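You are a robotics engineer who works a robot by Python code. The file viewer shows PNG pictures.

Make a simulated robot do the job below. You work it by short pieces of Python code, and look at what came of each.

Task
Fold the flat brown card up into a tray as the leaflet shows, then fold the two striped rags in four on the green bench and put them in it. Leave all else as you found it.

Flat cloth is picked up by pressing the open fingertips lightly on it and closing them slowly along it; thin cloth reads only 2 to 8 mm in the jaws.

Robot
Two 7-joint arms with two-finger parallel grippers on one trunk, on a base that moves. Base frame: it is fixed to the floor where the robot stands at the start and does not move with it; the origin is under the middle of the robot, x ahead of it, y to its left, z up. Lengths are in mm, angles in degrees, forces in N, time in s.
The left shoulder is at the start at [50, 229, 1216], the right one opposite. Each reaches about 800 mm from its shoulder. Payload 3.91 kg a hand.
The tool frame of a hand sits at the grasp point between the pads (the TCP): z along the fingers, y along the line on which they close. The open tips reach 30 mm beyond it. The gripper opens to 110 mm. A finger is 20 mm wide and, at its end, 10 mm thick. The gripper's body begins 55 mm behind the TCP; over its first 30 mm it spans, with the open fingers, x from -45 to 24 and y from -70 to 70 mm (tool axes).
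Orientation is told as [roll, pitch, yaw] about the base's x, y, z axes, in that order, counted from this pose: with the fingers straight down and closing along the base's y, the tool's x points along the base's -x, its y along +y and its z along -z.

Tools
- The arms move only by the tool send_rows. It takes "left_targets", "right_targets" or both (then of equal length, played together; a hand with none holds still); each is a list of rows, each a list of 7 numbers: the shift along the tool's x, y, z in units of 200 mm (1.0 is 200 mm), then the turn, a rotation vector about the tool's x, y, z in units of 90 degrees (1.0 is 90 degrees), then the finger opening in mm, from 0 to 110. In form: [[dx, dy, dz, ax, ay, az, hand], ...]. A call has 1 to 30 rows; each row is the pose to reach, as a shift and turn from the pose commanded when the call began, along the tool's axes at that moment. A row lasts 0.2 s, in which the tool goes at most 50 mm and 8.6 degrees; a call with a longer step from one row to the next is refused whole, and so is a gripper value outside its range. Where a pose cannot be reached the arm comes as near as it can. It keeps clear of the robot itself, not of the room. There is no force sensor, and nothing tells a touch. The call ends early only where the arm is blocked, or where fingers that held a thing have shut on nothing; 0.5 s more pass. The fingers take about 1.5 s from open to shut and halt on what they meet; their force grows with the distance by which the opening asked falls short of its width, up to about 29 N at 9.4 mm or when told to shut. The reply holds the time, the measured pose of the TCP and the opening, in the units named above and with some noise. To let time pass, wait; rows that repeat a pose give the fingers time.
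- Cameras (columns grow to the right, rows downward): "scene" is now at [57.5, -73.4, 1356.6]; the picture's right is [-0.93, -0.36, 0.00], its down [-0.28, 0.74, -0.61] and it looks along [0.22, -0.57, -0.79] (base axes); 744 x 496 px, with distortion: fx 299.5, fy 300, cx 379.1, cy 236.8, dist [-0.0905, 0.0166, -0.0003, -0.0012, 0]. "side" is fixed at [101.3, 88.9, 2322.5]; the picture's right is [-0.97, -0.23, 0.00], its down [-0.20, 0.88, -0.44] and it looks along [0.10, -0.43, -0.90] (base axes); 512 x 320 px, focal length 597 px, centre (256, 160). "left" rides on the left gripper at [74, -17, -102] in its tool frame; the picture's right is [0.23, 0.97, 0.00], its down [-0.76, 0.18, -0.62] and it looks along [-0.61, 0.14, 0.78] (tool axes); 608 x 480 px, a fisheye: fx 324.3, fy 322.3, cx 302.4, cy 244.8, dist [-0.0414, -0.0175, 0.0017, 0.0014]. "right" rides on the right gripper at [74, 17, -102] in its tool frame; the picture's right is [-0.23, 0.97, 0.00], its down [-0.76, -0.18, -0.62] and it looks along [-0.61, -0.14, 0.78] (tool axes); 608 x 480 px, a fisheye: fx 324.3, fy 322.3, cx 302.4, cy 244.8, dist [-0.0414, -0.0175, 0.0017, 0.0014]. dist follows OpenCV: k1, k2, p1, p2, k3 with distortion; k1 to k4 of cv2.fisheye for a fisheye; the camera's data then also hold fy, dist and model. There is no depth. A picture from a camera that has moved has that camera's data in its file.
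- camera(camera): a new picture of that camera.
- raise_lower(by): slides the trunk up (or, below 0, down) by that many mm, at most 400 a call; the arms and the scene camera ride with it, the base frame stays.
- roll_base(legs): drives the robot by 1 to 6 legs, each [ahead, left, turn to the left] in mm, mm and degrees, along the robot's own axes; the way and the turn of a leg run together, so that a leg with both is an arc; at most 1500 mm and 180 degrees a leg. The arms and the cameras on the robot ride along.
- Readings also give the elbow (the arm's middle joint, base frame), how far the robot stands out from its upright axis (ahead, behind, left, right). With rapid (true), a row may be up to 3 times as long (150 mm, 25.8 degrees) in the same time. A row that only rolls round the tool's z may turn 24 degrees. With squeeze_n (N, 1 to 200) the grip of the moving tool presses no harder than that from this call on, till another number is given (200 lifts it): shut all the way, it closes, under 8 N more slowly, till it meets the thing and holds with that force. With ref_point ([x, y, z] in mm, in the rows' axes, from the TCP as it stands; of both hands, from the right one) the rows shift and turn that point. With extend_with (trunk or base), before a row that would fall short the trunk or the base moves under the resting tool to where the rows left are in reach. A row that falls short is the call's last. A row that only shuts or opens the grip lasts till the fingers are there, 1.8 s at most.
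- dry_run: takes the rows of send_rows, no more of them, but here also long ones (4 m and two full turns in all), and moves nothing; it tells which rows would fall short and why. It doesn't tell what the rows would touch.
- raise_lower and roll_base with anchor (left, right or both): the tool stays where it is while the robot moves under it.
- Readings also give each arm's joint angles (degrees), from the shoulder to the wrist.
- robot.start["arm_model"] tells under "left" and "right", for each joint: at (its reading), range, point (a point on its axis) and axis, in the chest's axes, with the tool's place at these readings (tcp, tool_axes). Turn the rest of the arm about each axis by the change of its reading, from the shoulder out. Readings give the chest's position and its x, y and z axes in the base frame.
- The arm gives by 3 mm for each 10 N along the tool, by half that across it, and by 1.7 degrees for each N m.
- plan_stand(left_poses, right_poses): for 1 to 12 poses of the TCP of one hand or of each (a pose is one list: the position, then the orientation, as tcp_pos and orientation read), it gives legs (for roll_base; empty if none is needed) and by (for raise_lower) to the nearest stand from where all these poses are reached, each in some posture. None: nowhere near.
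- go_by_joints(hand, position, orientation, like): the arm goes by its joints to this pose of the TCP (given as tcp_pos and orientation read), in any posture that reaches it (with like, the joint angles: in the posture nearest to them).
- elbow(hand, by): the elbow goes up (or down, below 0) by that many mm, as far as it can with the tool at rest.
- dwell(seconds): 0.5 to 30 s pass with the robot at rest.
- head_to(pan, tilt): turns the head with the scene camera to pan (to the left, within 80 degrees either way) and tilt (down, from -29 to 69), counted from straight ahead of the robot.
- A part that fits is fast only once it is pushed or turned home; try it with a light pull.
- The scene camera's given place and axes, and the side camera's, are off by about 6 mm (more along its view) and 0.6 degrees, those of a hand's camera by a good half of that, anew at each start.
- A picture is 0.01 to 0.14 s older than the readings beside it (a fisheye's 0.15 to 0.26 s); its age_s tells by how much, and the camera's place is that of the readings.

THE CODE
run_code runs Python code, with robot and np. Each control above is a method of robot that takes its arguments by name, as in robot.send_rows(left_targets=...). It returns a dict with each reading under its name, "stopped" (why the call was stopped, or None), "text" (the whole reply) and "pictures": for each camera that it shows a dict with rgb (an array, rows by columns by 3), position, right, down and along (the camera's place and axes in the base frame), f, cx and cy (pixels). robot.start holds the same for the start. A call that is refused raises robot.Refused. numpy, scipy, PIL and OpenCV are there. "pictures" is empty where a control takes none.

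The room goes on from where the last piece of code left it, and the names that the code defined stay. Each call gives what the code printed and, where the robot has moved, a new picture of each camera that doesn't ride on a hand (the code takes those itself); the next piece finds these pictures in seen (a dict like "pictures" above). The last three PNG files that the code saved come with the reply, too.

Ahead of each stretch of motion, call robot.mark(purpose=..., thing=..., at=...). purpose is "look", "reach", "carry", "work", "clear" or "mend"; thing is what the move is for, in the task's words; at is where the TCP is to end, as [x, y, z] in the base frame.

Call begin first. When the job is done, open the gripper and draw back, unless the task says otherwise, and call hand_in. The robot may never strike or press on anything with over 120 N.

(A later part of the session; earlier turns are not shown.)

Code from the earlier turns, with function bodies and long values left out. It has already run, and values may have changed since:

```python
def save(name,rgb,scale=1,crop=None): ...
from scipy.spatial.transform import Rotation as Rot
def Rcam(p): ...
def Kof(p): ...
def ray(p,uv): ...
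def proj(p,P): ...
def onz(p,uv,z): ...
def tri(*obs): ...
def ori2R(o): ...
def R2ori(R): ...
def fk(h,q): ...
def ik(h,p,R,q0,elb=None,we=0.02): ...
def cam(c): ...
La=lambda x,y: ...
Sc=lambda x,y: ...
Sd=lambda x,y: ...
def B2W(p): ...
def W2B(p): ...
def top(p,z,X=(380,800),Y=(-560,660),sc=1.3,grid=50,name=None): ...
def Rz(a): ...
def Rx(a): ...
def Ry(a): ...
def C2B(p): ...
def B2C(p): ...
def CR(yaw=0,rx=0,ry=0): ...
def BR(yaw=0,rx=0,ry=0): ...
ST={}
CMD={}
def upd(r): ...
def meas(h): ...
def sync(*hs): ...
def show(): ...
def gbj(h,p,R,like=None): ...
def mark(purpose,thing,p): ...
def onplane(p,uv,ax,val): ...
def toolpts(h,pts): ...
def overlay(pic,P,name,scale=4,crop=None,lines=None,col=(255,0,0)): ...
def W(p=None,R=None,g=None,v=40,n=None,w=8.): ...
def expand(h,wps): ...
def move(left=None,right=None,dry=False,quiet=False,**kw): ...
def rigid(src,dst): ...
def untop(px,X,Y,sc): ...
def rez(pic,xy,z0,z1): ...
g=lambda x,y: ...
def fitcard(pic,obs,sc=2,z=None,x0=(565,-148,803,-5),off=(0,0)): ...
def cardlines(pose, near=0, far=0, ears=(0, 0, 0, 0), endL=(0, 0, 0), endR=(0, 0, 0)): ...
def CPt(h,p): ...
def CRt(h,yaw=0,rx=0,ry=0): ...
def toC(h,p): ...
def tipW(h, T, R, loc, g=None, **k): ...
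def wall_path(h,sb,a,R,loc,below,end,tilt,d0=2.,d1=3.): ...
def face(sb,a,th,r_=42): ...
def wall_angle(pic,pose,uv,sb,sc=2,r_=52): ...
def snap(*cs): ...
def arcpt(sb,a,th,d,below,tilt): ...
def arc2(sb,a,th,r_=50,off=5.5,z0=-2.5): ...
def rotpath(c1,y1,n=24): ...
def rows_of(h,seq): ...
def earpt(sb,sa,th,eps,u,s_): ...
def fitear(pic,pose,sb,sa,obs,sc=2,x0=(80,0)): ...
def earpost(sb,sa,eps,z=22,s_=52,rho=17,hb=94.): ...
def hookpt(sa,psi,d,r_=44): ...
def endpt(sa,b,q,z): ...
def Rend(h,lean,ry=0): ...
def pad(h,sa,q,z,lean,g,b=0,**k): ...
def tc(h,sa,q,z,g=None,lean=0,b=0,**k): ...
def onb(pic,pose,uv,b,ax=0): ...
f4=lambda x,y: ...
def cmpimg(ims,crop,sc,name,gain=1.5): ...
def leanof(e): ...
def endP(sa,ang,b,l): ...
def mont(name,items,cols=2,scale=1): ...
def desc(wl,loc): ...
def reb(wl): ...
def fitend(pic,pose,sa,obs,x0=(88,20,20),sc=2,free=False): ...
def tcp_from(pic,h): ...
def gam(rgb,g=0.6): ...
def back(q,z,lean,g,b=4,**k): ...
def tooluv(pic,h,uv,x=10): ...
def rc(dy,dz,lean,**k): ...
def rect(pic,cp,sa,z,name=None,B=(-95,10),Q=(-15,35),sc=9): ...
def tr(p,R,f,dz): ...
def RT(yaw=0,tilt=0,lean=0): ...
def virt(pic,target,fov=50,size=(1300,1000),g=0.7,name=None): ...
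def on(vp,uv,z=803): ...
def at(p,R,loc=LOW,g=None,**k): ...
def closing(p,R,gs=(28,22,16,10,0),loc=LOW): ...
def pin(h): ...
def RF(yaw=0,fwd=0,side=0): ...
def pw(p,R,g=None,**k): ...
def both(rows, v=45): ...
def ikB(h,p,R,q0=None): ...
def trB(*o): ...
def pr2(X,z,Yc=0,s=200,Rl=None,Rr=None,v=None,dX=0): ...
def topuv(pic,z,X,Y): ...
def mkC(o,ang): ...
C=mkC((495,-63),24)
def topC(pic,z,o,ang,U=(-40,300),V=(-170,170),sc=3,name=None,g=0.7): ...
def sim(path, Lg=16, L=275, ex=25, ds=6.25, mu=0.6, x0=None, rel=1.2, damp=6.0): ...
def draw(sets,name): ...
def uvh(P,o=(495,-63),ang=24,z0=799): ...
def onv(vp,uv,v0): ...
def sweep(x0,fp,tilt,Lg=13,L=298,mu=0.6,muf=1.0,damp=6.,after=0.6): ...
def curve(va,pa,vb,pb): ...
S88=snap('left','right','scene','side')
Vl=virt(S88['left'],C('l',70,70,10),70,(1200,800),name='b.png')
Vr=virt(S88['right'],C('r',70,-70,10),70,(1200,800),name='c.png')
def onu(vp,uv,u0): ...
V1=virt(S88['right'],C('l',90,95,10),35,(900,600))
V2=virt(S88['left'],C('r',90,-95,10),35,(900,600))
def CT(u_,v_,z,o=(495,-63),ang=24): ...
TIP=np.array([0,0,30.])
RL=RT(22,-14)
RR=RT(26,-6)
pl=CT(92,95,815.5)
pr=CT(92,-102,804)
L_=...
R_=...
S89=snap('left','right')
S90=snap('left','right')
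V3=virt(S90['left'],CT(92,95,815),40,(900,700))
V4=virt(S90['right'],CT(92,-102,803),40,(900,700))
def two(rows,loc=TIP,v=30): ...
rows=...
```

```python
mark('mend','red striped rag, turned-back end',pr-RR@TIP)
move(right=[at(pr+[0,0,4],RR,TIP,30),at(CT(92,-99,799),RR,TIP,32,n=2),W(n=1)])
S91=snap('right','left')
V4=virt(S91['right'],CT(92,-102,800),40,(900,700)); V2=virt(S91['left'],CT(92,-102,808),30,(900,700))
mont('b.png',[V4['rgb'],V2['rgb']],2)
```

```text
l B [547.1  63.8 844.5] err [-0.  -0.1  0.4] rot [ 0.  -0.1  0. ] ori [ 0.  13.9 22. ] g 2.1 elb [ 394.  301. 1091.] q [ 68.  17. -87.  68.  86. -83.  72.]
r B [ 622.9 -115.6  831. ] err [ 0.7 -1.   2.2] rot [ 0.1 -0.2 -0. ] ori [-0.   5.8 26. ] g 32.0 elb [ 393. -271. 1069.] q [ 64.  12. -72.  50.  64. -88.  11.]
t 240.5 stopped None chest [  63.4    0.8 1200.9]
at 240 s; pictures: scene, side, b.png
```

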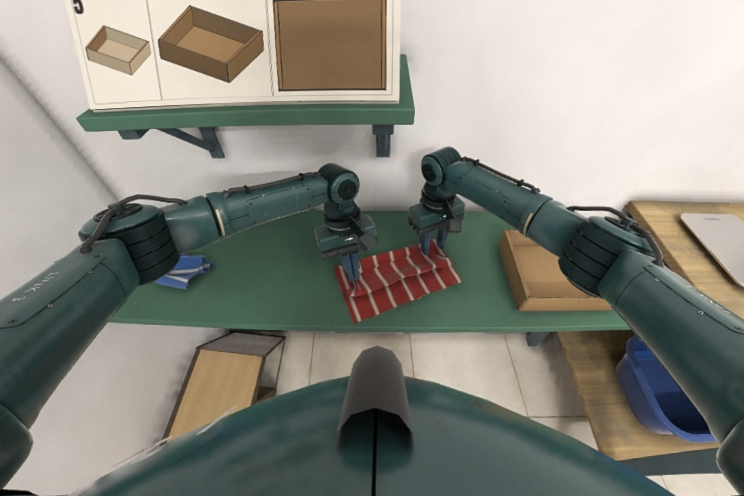

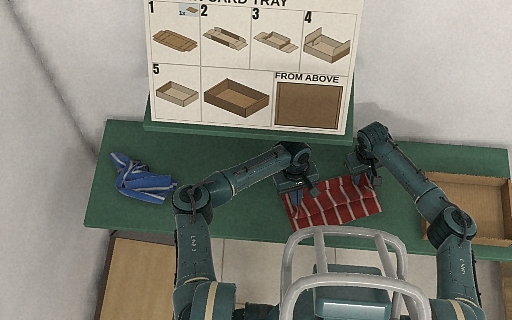

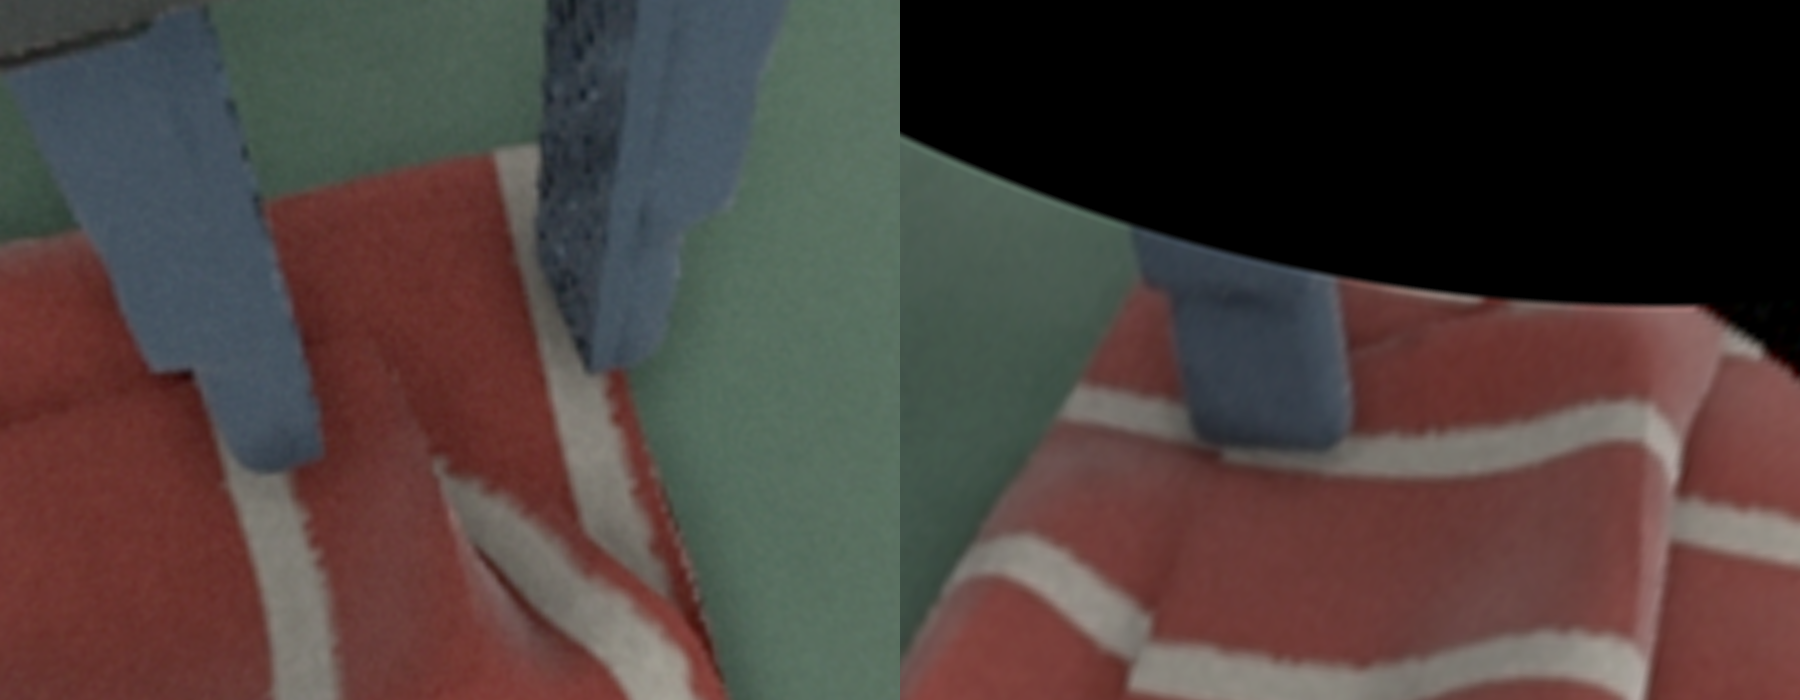

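```python
mark('mend','red striped rag, turned-back end',CT(22,82,840)-RT(14,47)@TIP)
move(left=[at(CT(86,94,832),RT(20,2),TIP,n=3),at(CT(68,90,848),RT(18,18),TIP,n=3),at(CT(44,86,852),RT(16,34),TIP,n=3),at(CT(22,82,840),RT(14,47),TIP,n=2),W(n=2)],
     right=[at(CT(92,-99,815),RR,TIP,32,n=2),at(CT(85,-92,860),RT(50,2),TIP,32,n=6)])
S92=snap('left','right','scene','side')
mont('a.png',[topC(S92[c],z,(495,-63),24,(-40,180),(-160,160),2.4) for c,z in(('scene',803),('side',803),('left',806),('right',796))],2)
Vl=virt(S92['left'],CT(50,20,815),85,(1200,800),name='b.png'); Vr=virt(S92['right'],CT(60,-20,810),70,(1200,900),name='c.png')
```

```text
l B [460.6  14.7 860.1] err [ 0.1 -0.9 -0.4] rot [ 0.1  0.  -0.2] ori [  0.1 -47.   13.7] g 2.1 elb [ 402.  254. 1091.] q [  71.    8. -115.  108.   24. -100.  126.]
r B [ 610.  -114.1  889.7] err [ 0.6 -0.8 -0.3] rot [-0.1  0.1  0.1] ori [-0.  -1.9 50.1] g 32.0 elb [ 387. -325. 1086.] q [ 66.  22. -72.  72.  66. -88.  -3.]
t 243.1 stopped None chest [  63.8    0.8 1201.3]
at 243 s; pictures: scene, side, a.png, b.png, c.png
```

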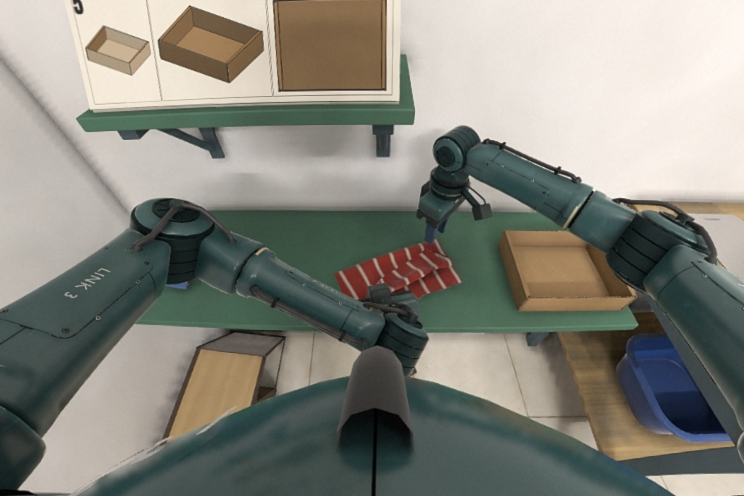

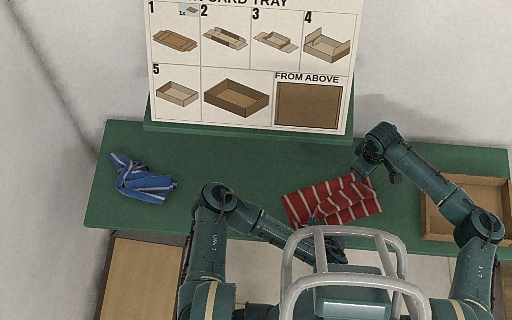

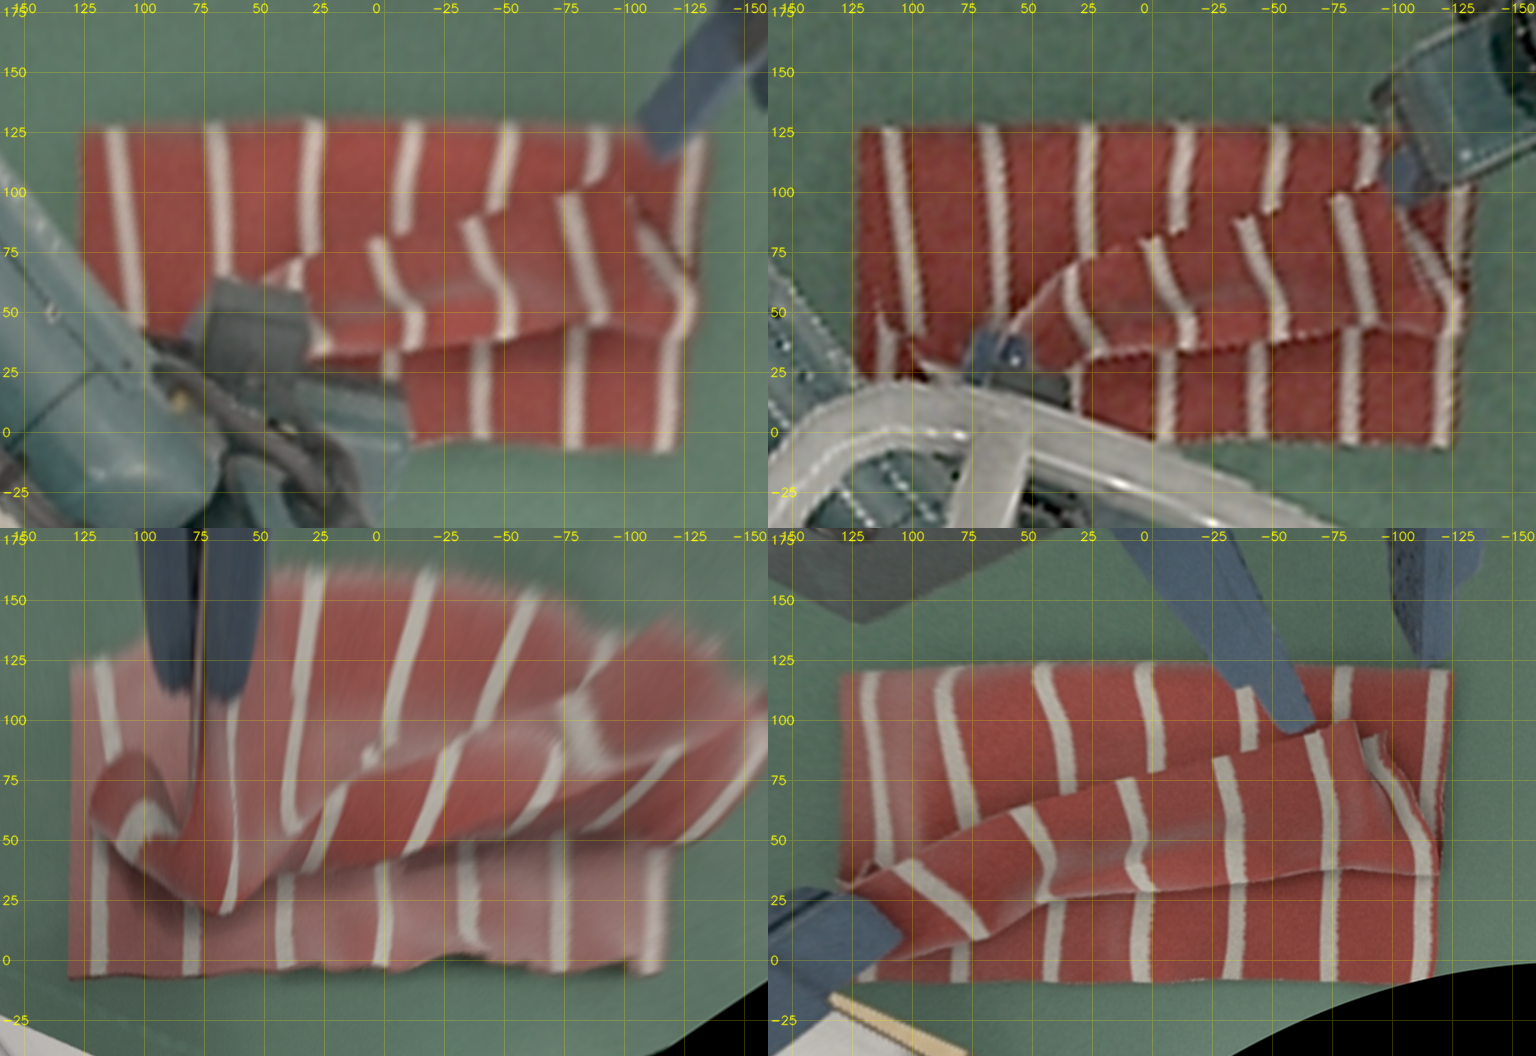

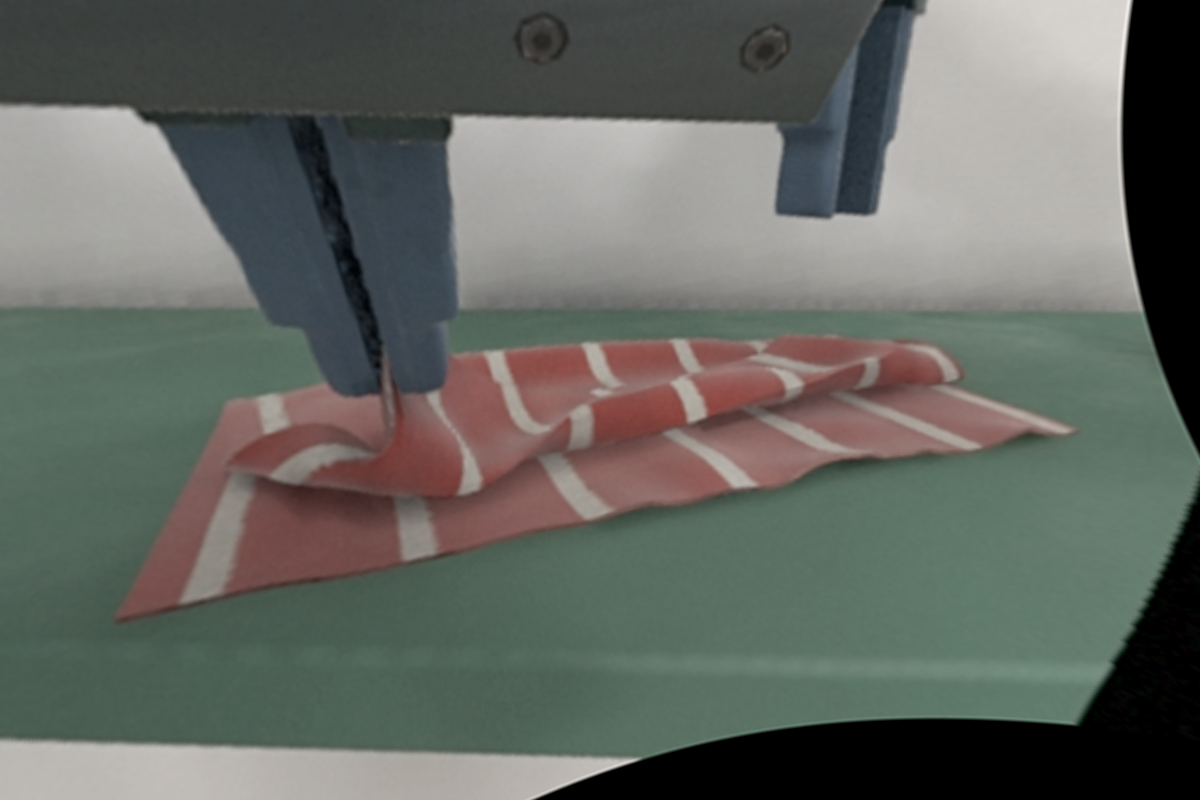

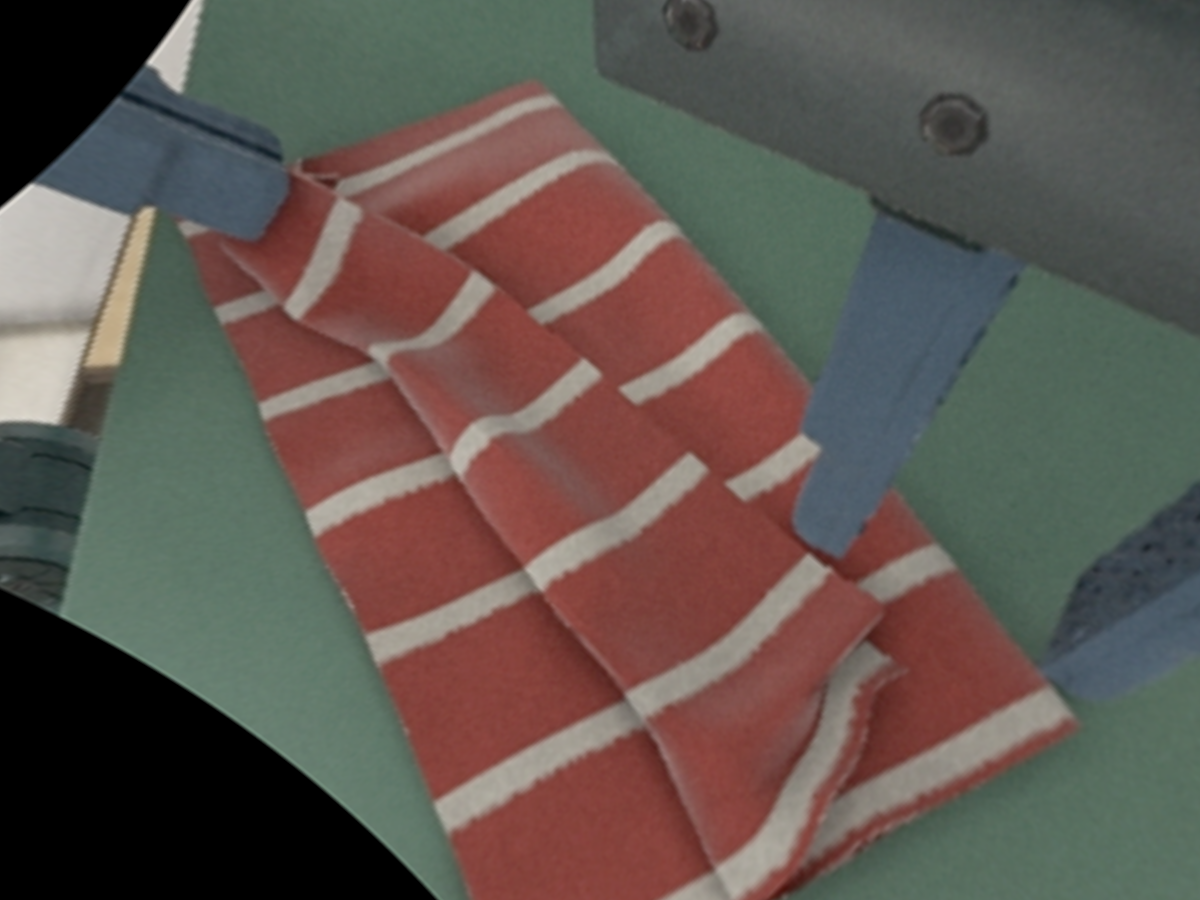

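```python
V4=virt(S92['right'],CT(80,-95,805),32,(900,800)); V2=virt(S92['left'],CT(80,-95,812),24,(900,800))
mont('b.png',[V4['rgb'],V2['rgb']],2)
print(uvh(W2B(V4['position'])),uvh(W2B(V2['position'])))
```

```text
[   7.8 -111.7  189. ] [-126.2   89.4   77.2]
at 243 s; pictures: b.png
```

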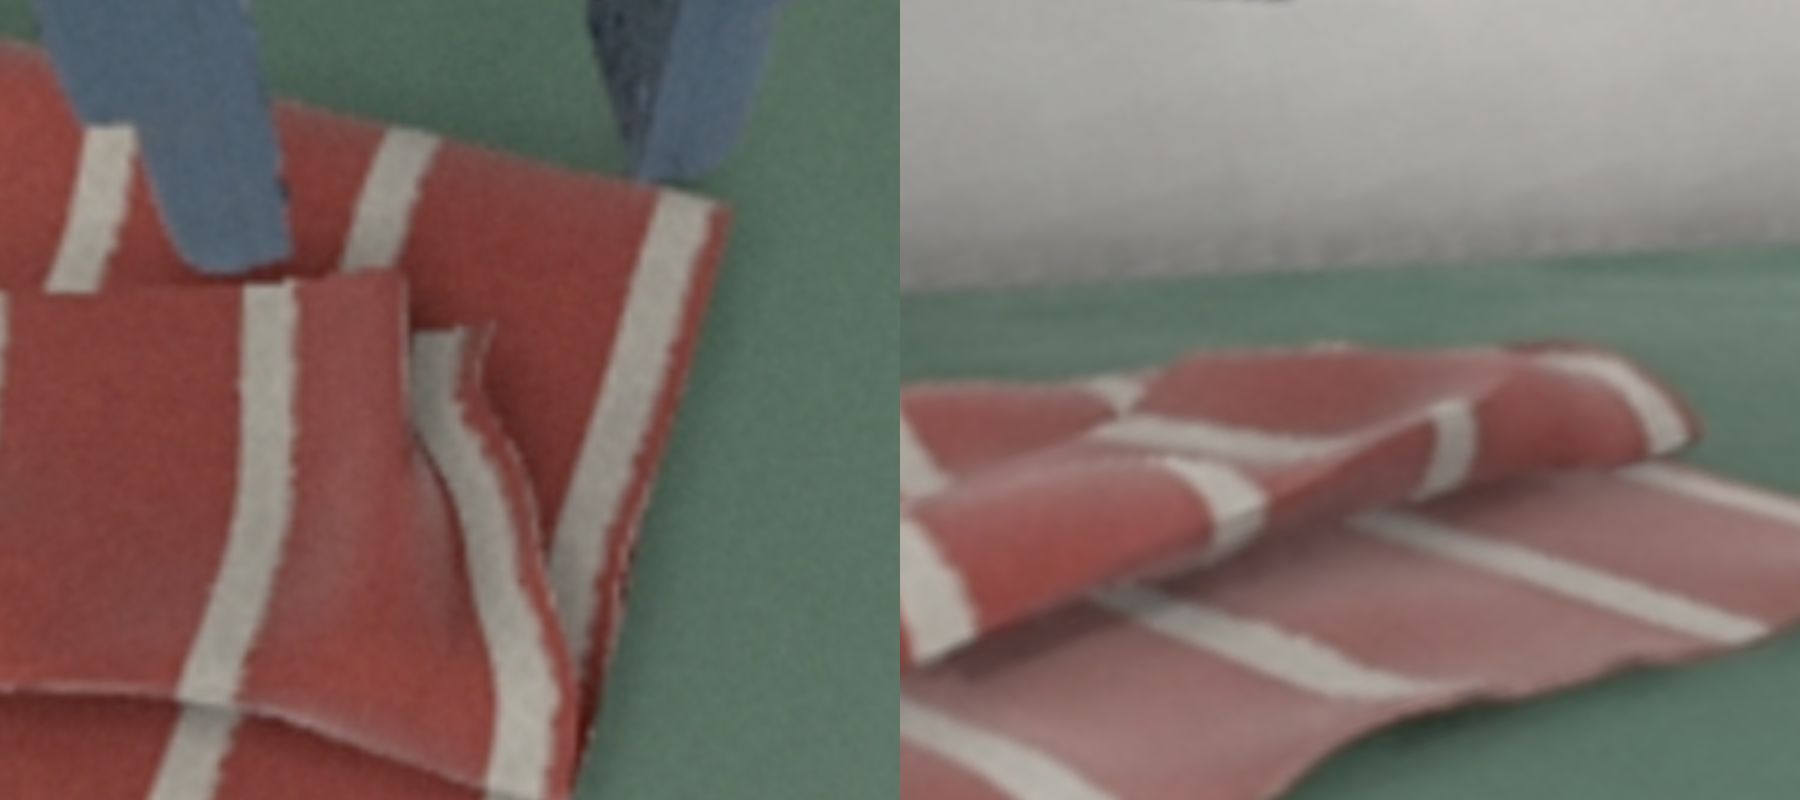

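```python
V2s=dict(V2); V2s['position']=np.array(V2['position'])-[0,0,10]
for nm,a,b in(('peak',(405,272),(285,352)),('s6end',(270,285),(205,425)),('s6loop',(215,690),(555,420)),('s7loop',(522,790),(765,430)),('corner',(490,322),(430,343))):
    P,r=trB((V4,a),(V2s,b)); print(nm,uvh(P,z0=796),r)
```

```text
peak [ 97.5 -83.6  10.4] [2.5, 2.5]
s6end [ 93.8 -66.3   4.1] [1.5, 1.5]
s6loop [ 38.7 -76.1  13.3] [1.6, 1.6]
s7loop [  37.2 -112.4    6.5] [2.3, 2.3]
corner [ 89.4 -98.5  12.3] [1.0, 1.0]
at 243 s; pictures: none, as the robot has not moved
```

```python
RLe=RT(-66,0); RRe=RT(114,0)
hl=CT(12,114,842); hr=CT(10,-101,832)
L_=[at(CT(55,90,838),RT(10,32),TIP,n=3),at(CT(80,92,826),RT(8,22),TIP,n=2),at(CT(80,92,829),RT(8,20),TIP,22),at(CT(72,96,856),RT(-4,15),TIP,28,n=2),at(hl+[0,0,12],RT(-52,3),TIP,28),at(hl,RLe,TIP,28),W(n=1)]
R_=[at(hr+[0,0,10],RT(102,0),TIP,28,n=9),at(hr,RRe,TIP,28,n=3),W(n=1)]
move(left=L_,right=R_,dry=True)
mark('mend','red striped rag, near corners',hl-RLe@TIP)
move(left=L_,right=R_)
S93=snap('left','right','scene')
mont('a.png',[topC(S93['left'],805,(495,-63),24,(-40,100),(50,170),6),topC(S93['right'],796,(495,-63),24,(-40,100),(-160,-40),6)],2)
topC(S93['scene'],803,(495,-63),24,(-40,180),(-160,160),3,name='b.png');
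```

```text
18 rows; every row is in reach
l B [459.5  45.4 871.5] err [-0.1 -0.6 -0.5] rot [0.1 0.1 0. ] ori [ -0.1   0.1 -66. ] g 27.8 elb [ 405.  323. 1160.] q [  83.   21. -108.  101.   79.  -72.   17.]
r B [ 545.1 -152.1  861.6] err [-0.1 -0.9 -0.4] rot [-0.2  0.1 -0.1] ori [  0.2   0.1 113.9] g 28.1 elb [ 357. -384. 1085.] q [ 63.  34. -79.  89.  68. -85. -59.]
t 246.9 stopped None chest [  63.9    0.7 1202.3]
at 247 s; pictures: scene, side, a.png, b.png
```

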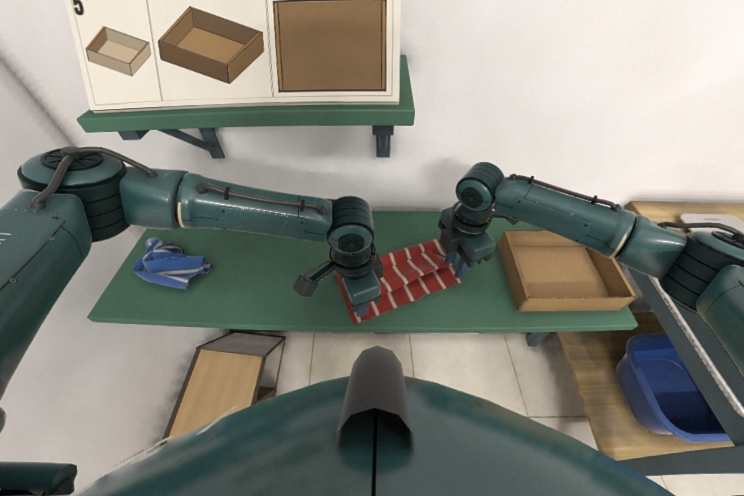

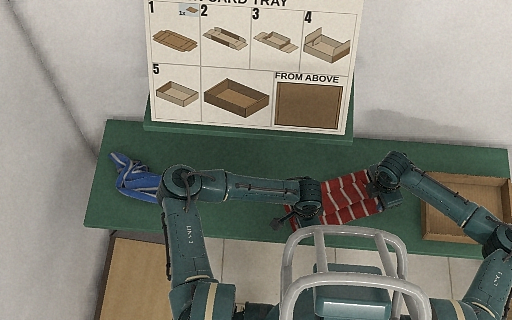

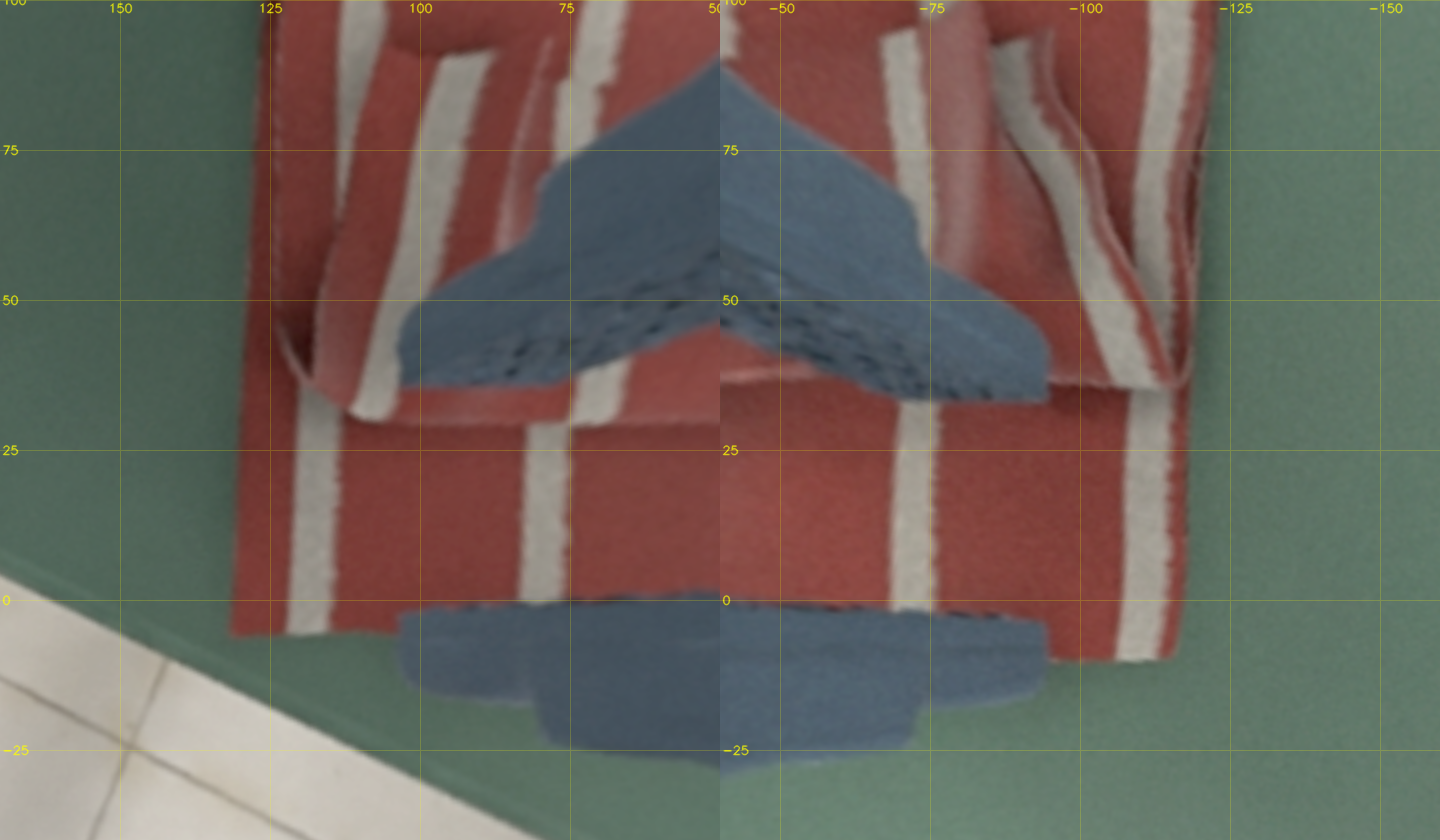

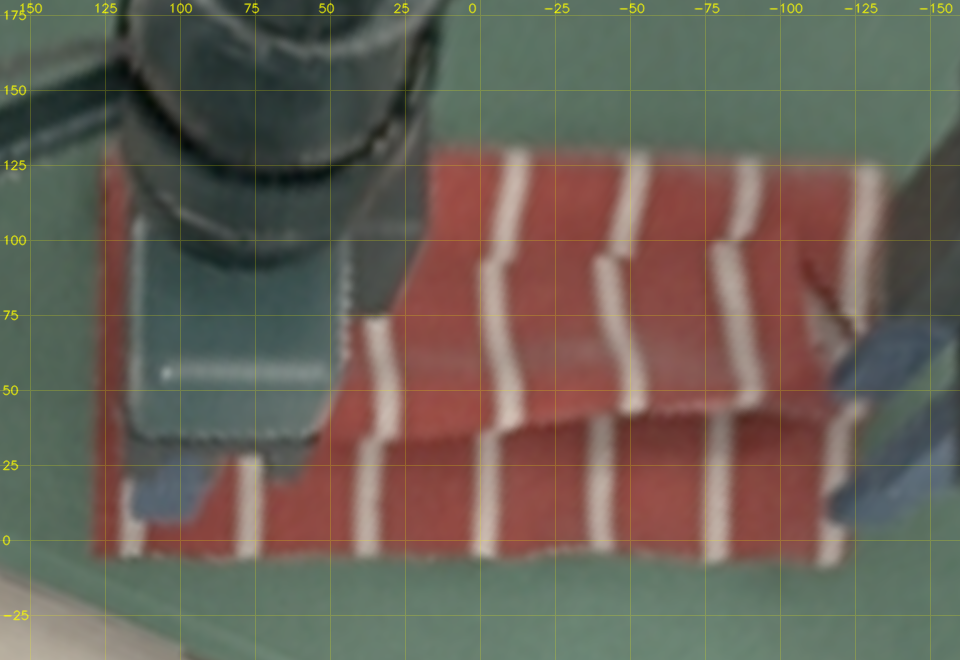

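```python
pl=CT(10,116,803.5); pr=CT(8,-101,796)
mark('reach','red striped rag, near corners',pl-RLe@TIP)
move(left=[at(pl+[0,0,9],RLe,TIP,26,n=2),at(pl,RLe,TIP,26,n=2),W(n=1)],right=[at(pr+[0,0,9],RRe,TIP,28,n=2),at(pr,RRe,TIP,28,n=2),W(n=1)])
S94=snap('left','right')
V3=virt(S94['left'],pl,40,(900,700)); V4=virt(S94['right'],pr,40,(900,700))
mont('b.png',[V3['rgb'],V4['rgb']],2)
```

```text
l B [457.3  46.5 837. ] err [ 0.3 -0.6  3.5] rot [ 0.2 -0.1  0.2] ori [  0.2   0.1 -65.8] g 25.0 elb [ 404.  319. 1140.] q [  79.   20. -110.   98.   76.  -69.   17.]
r B [ 543.9 -152.6  829.5] err [ 0.5 -0.6  3.5] rot [-0.2 -0.1 -0.1] ori [  0.    0.2 113.9] g 28.1 elb [ 356. -378. 1075.] q [ 62.  33. -82.  86.  67. -81. -60.]
t 248.0 stopped None chest [  62.3    0.8 1201.6]
at 248 s; pictures: scene, side, b.png
```

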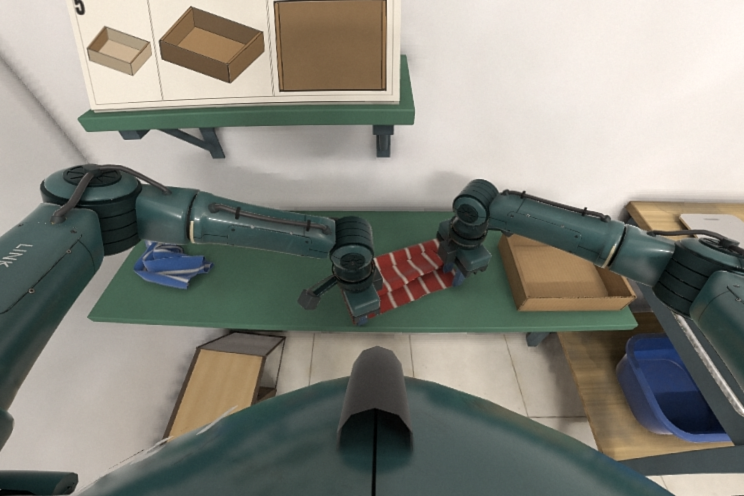

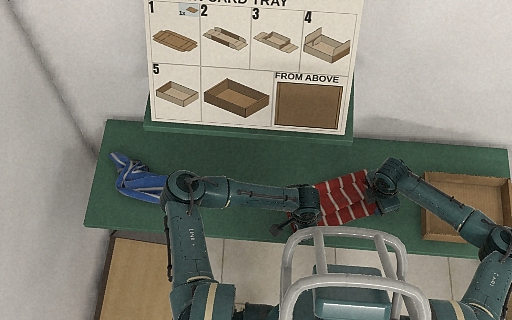

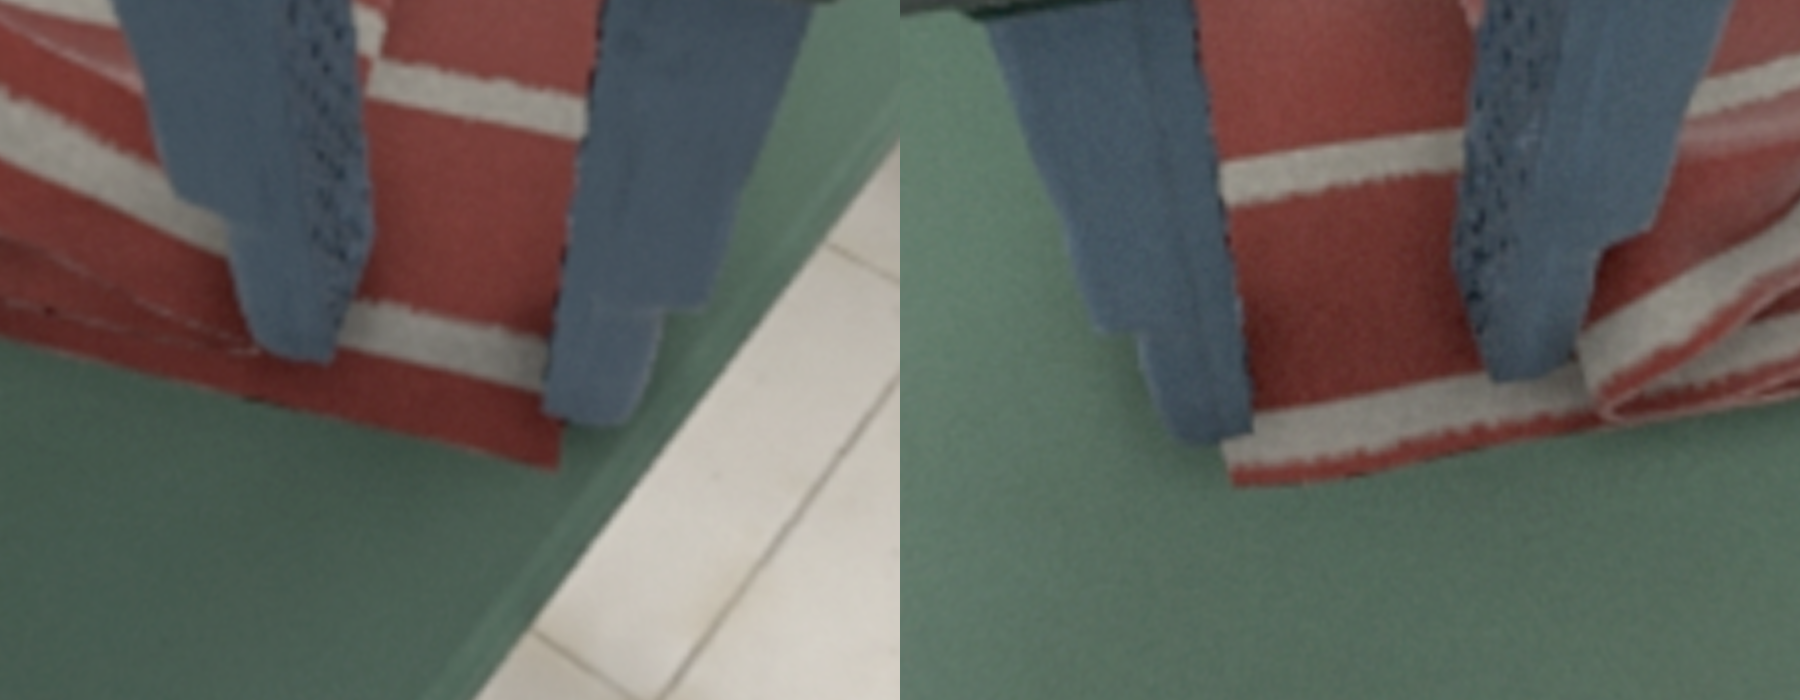

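```python
move(left=[at(pl,RLe,TIP,g) for g in(17,8,0)]+[W(n=1)],right=[at(pr,RRe,TIP,g) for g in(18,8,0)]+[W(n=1)])
S95=snap('left','right')
V3=virt(S95['left'],pl,40,(900,700)); V4=virt(S95['right'],pr,40,(900,700))
mont('b.png',[V3['rgb'],V4['rgb']],2)
```

```text
l B [458.2  46.1 837.4] err [ 1.2 -0.9  3.9] rot [ 0.  -0.5  0.1] ori [  0.5  -0.2 -65.9] g 6.5 elb [ 404.  320. 1140.] q [  79.   20. -110.   99.   75.  -69.   17.]
r B [ 544.3 -152.5  829.5] err [ 0.9 -0.5  3.5] rot [ 0.  -0.1  0.1] ori [ -0.1   0.  114.1] g 0.0 elb [ 356. -380. 1075.] q [ 62.  33. -82.  86.  67. -81. -60.]
t 254.4 stopped None chest [  62.6    0.8 1201.2]
at 254 s; pictures: scene, side, b.png
```

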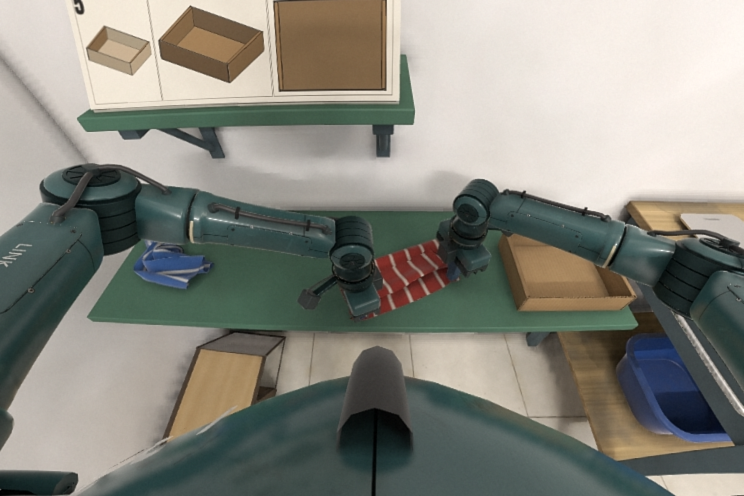

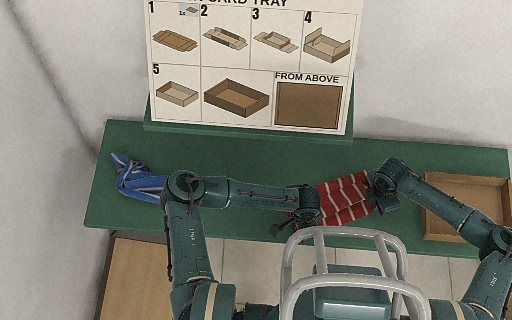

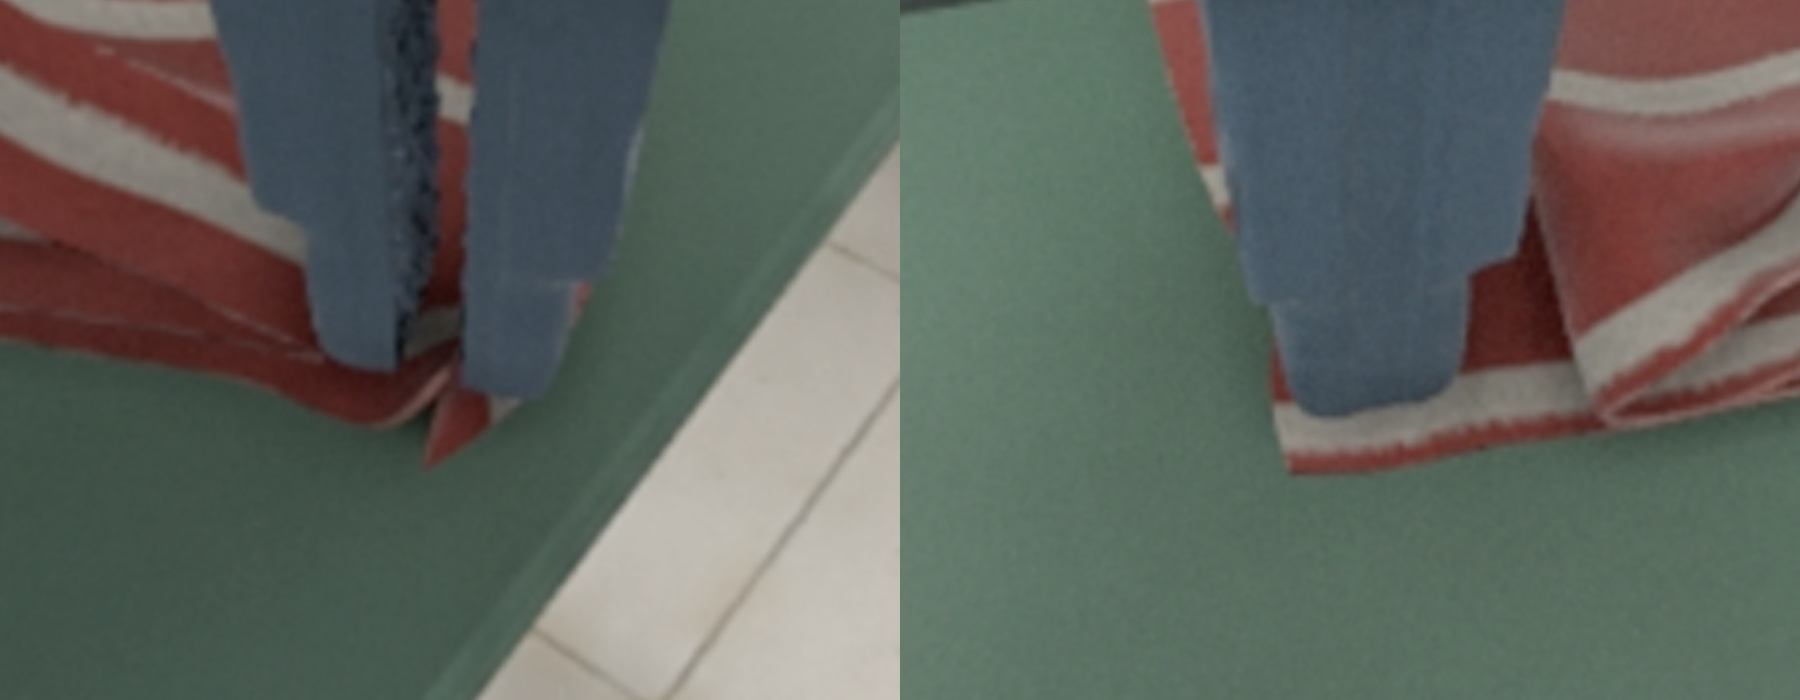

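```python
pr=CT(21,-101,796)
mark('mend','red striped rag, near-right corner',pr-RRe@TIP)
move(left=[at(pl+[0,0,16],RLe,TIP,0,n=3)],
     right=[at(CT(9,-101,801.5),RRe,TIP,0,n=2),at(CT(14,-101,801),RRe,TIP,20,n=2),at(CT(21,-101,801),RRe,TIP,40,n=3),W(n=1),at(pr,RRe,TIP,40,n=1),W(n=1)])
S96=snap('left','right')
V3=virt(S96['left'],pl+[0,0,10],40,(900,700)); V4=virt(S96['right'],pr,40,(900,700))
mont('b.png',[V3['rgb'],V4['rgb']],2)
```

```text
l B [456.7  46.5 849.8] err [-0.2 -0.5  0.3] rot [ 0.1 -0.1  0.1] ori [  0.1   0.1 -65.9] g 2.1 elb [ 404.  323. 1146.] q [  80.   20. -109.  100.   77.  -70.   17.]
r B [ 555.9 -147.3  829.6] err [ 0.6 -0.6  3.6] rot [-0.1 -0.   0.1] ori [  0.    0.1 114.1] g 40.3 elb [ 361. -369. 1075.] q [ 62.  31. -82.  83.  67. -81. -62.]
t 256.5 stopped None chest [  63.2    1.  1201.4]
at 257 s; pictures: scene, side, b.png
```

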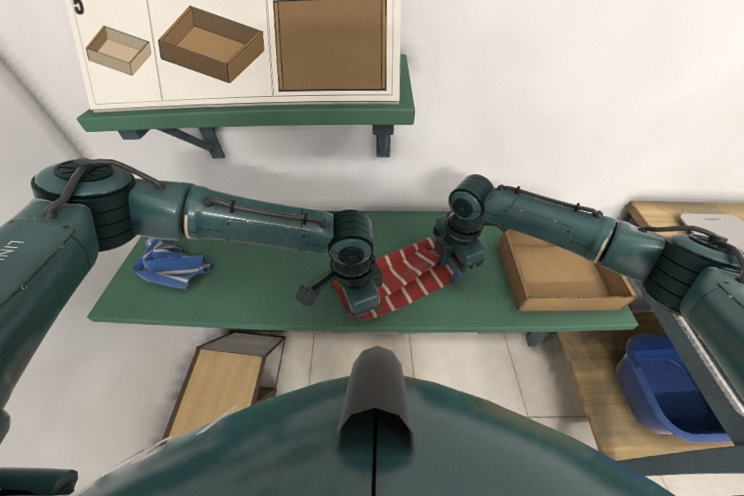

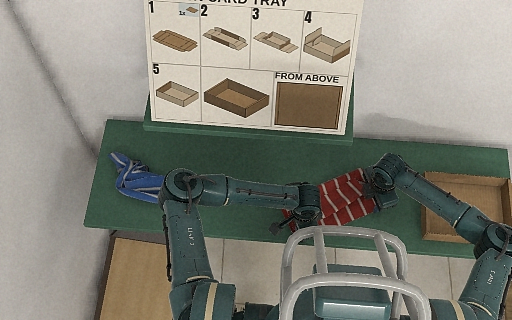

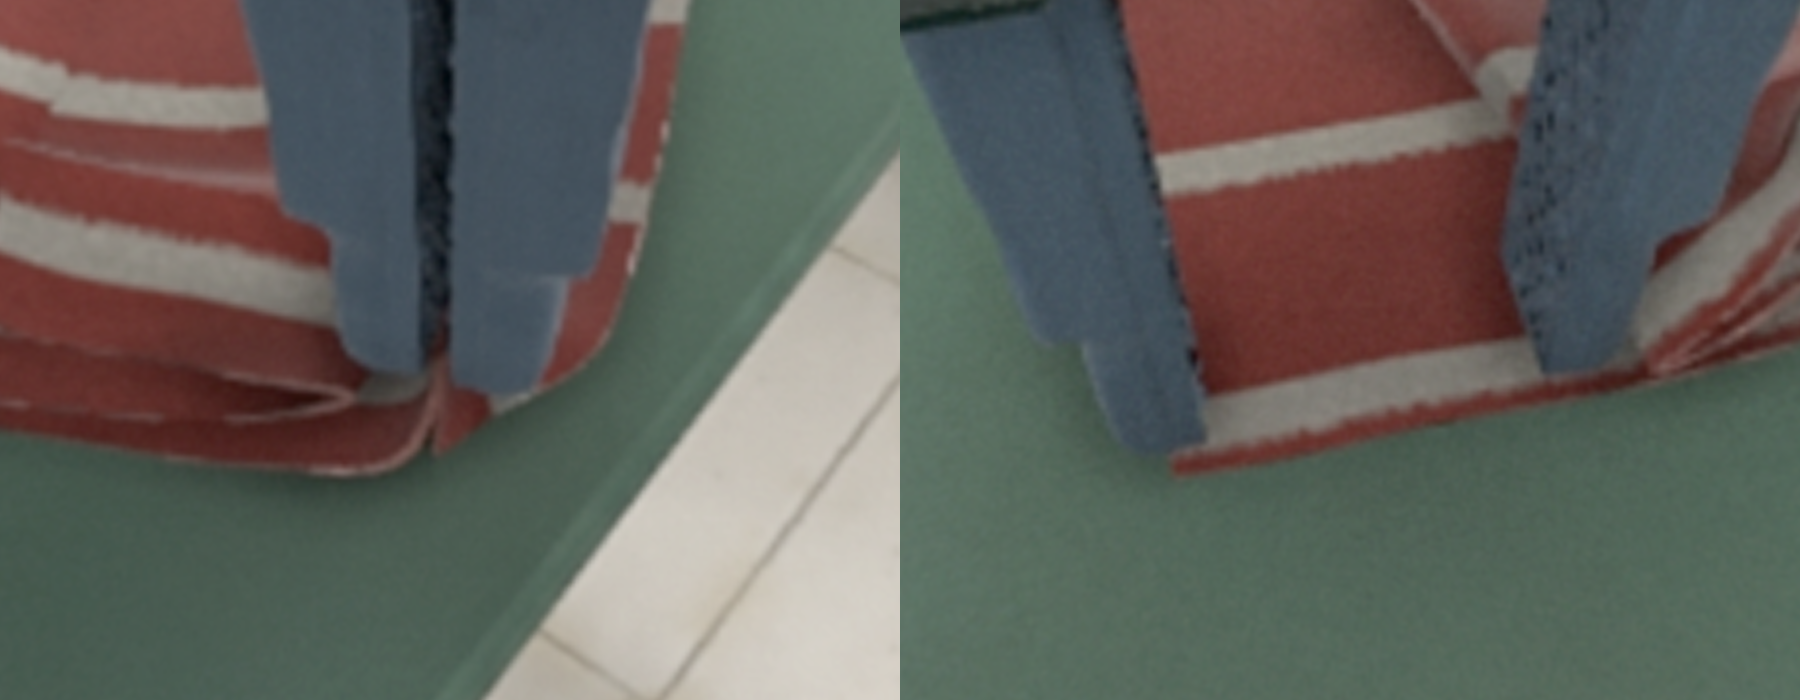

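```python
move(right=[at(pr,RRe,TIP,g) for g in(32,24,14,0)]+[W(n=1)])
S97=snap('right')
V4=virt(S97['right'],pr,40,(900,700),name='b.png')
```

```text
l B [456.7  46.6 849.4] err [-0.2 -0.4 -0.1] rot [ 0.1 -0.1  0.1] ori [  0.1   0.1 -65.9] g 2.1 elb [ 404.  323. 1146.] q [  80.   20. -109.  100.   77.  -70.   17.]
r B [ 556.7 -147.   829.2] err [ 1.5 -0.3  3.2] rot [ 0.  -0.3  0.3] ori [ -0.3   0.1 114.3] g 5.7 elb [ 361. -369. 1074.] q [ 62.  31. -82.  83.  67. -81. -62.]
t 263.1 stopped None chest [  63.3    1.1 1201.3]
at 263 s; pictures: scene, side, b.png
```

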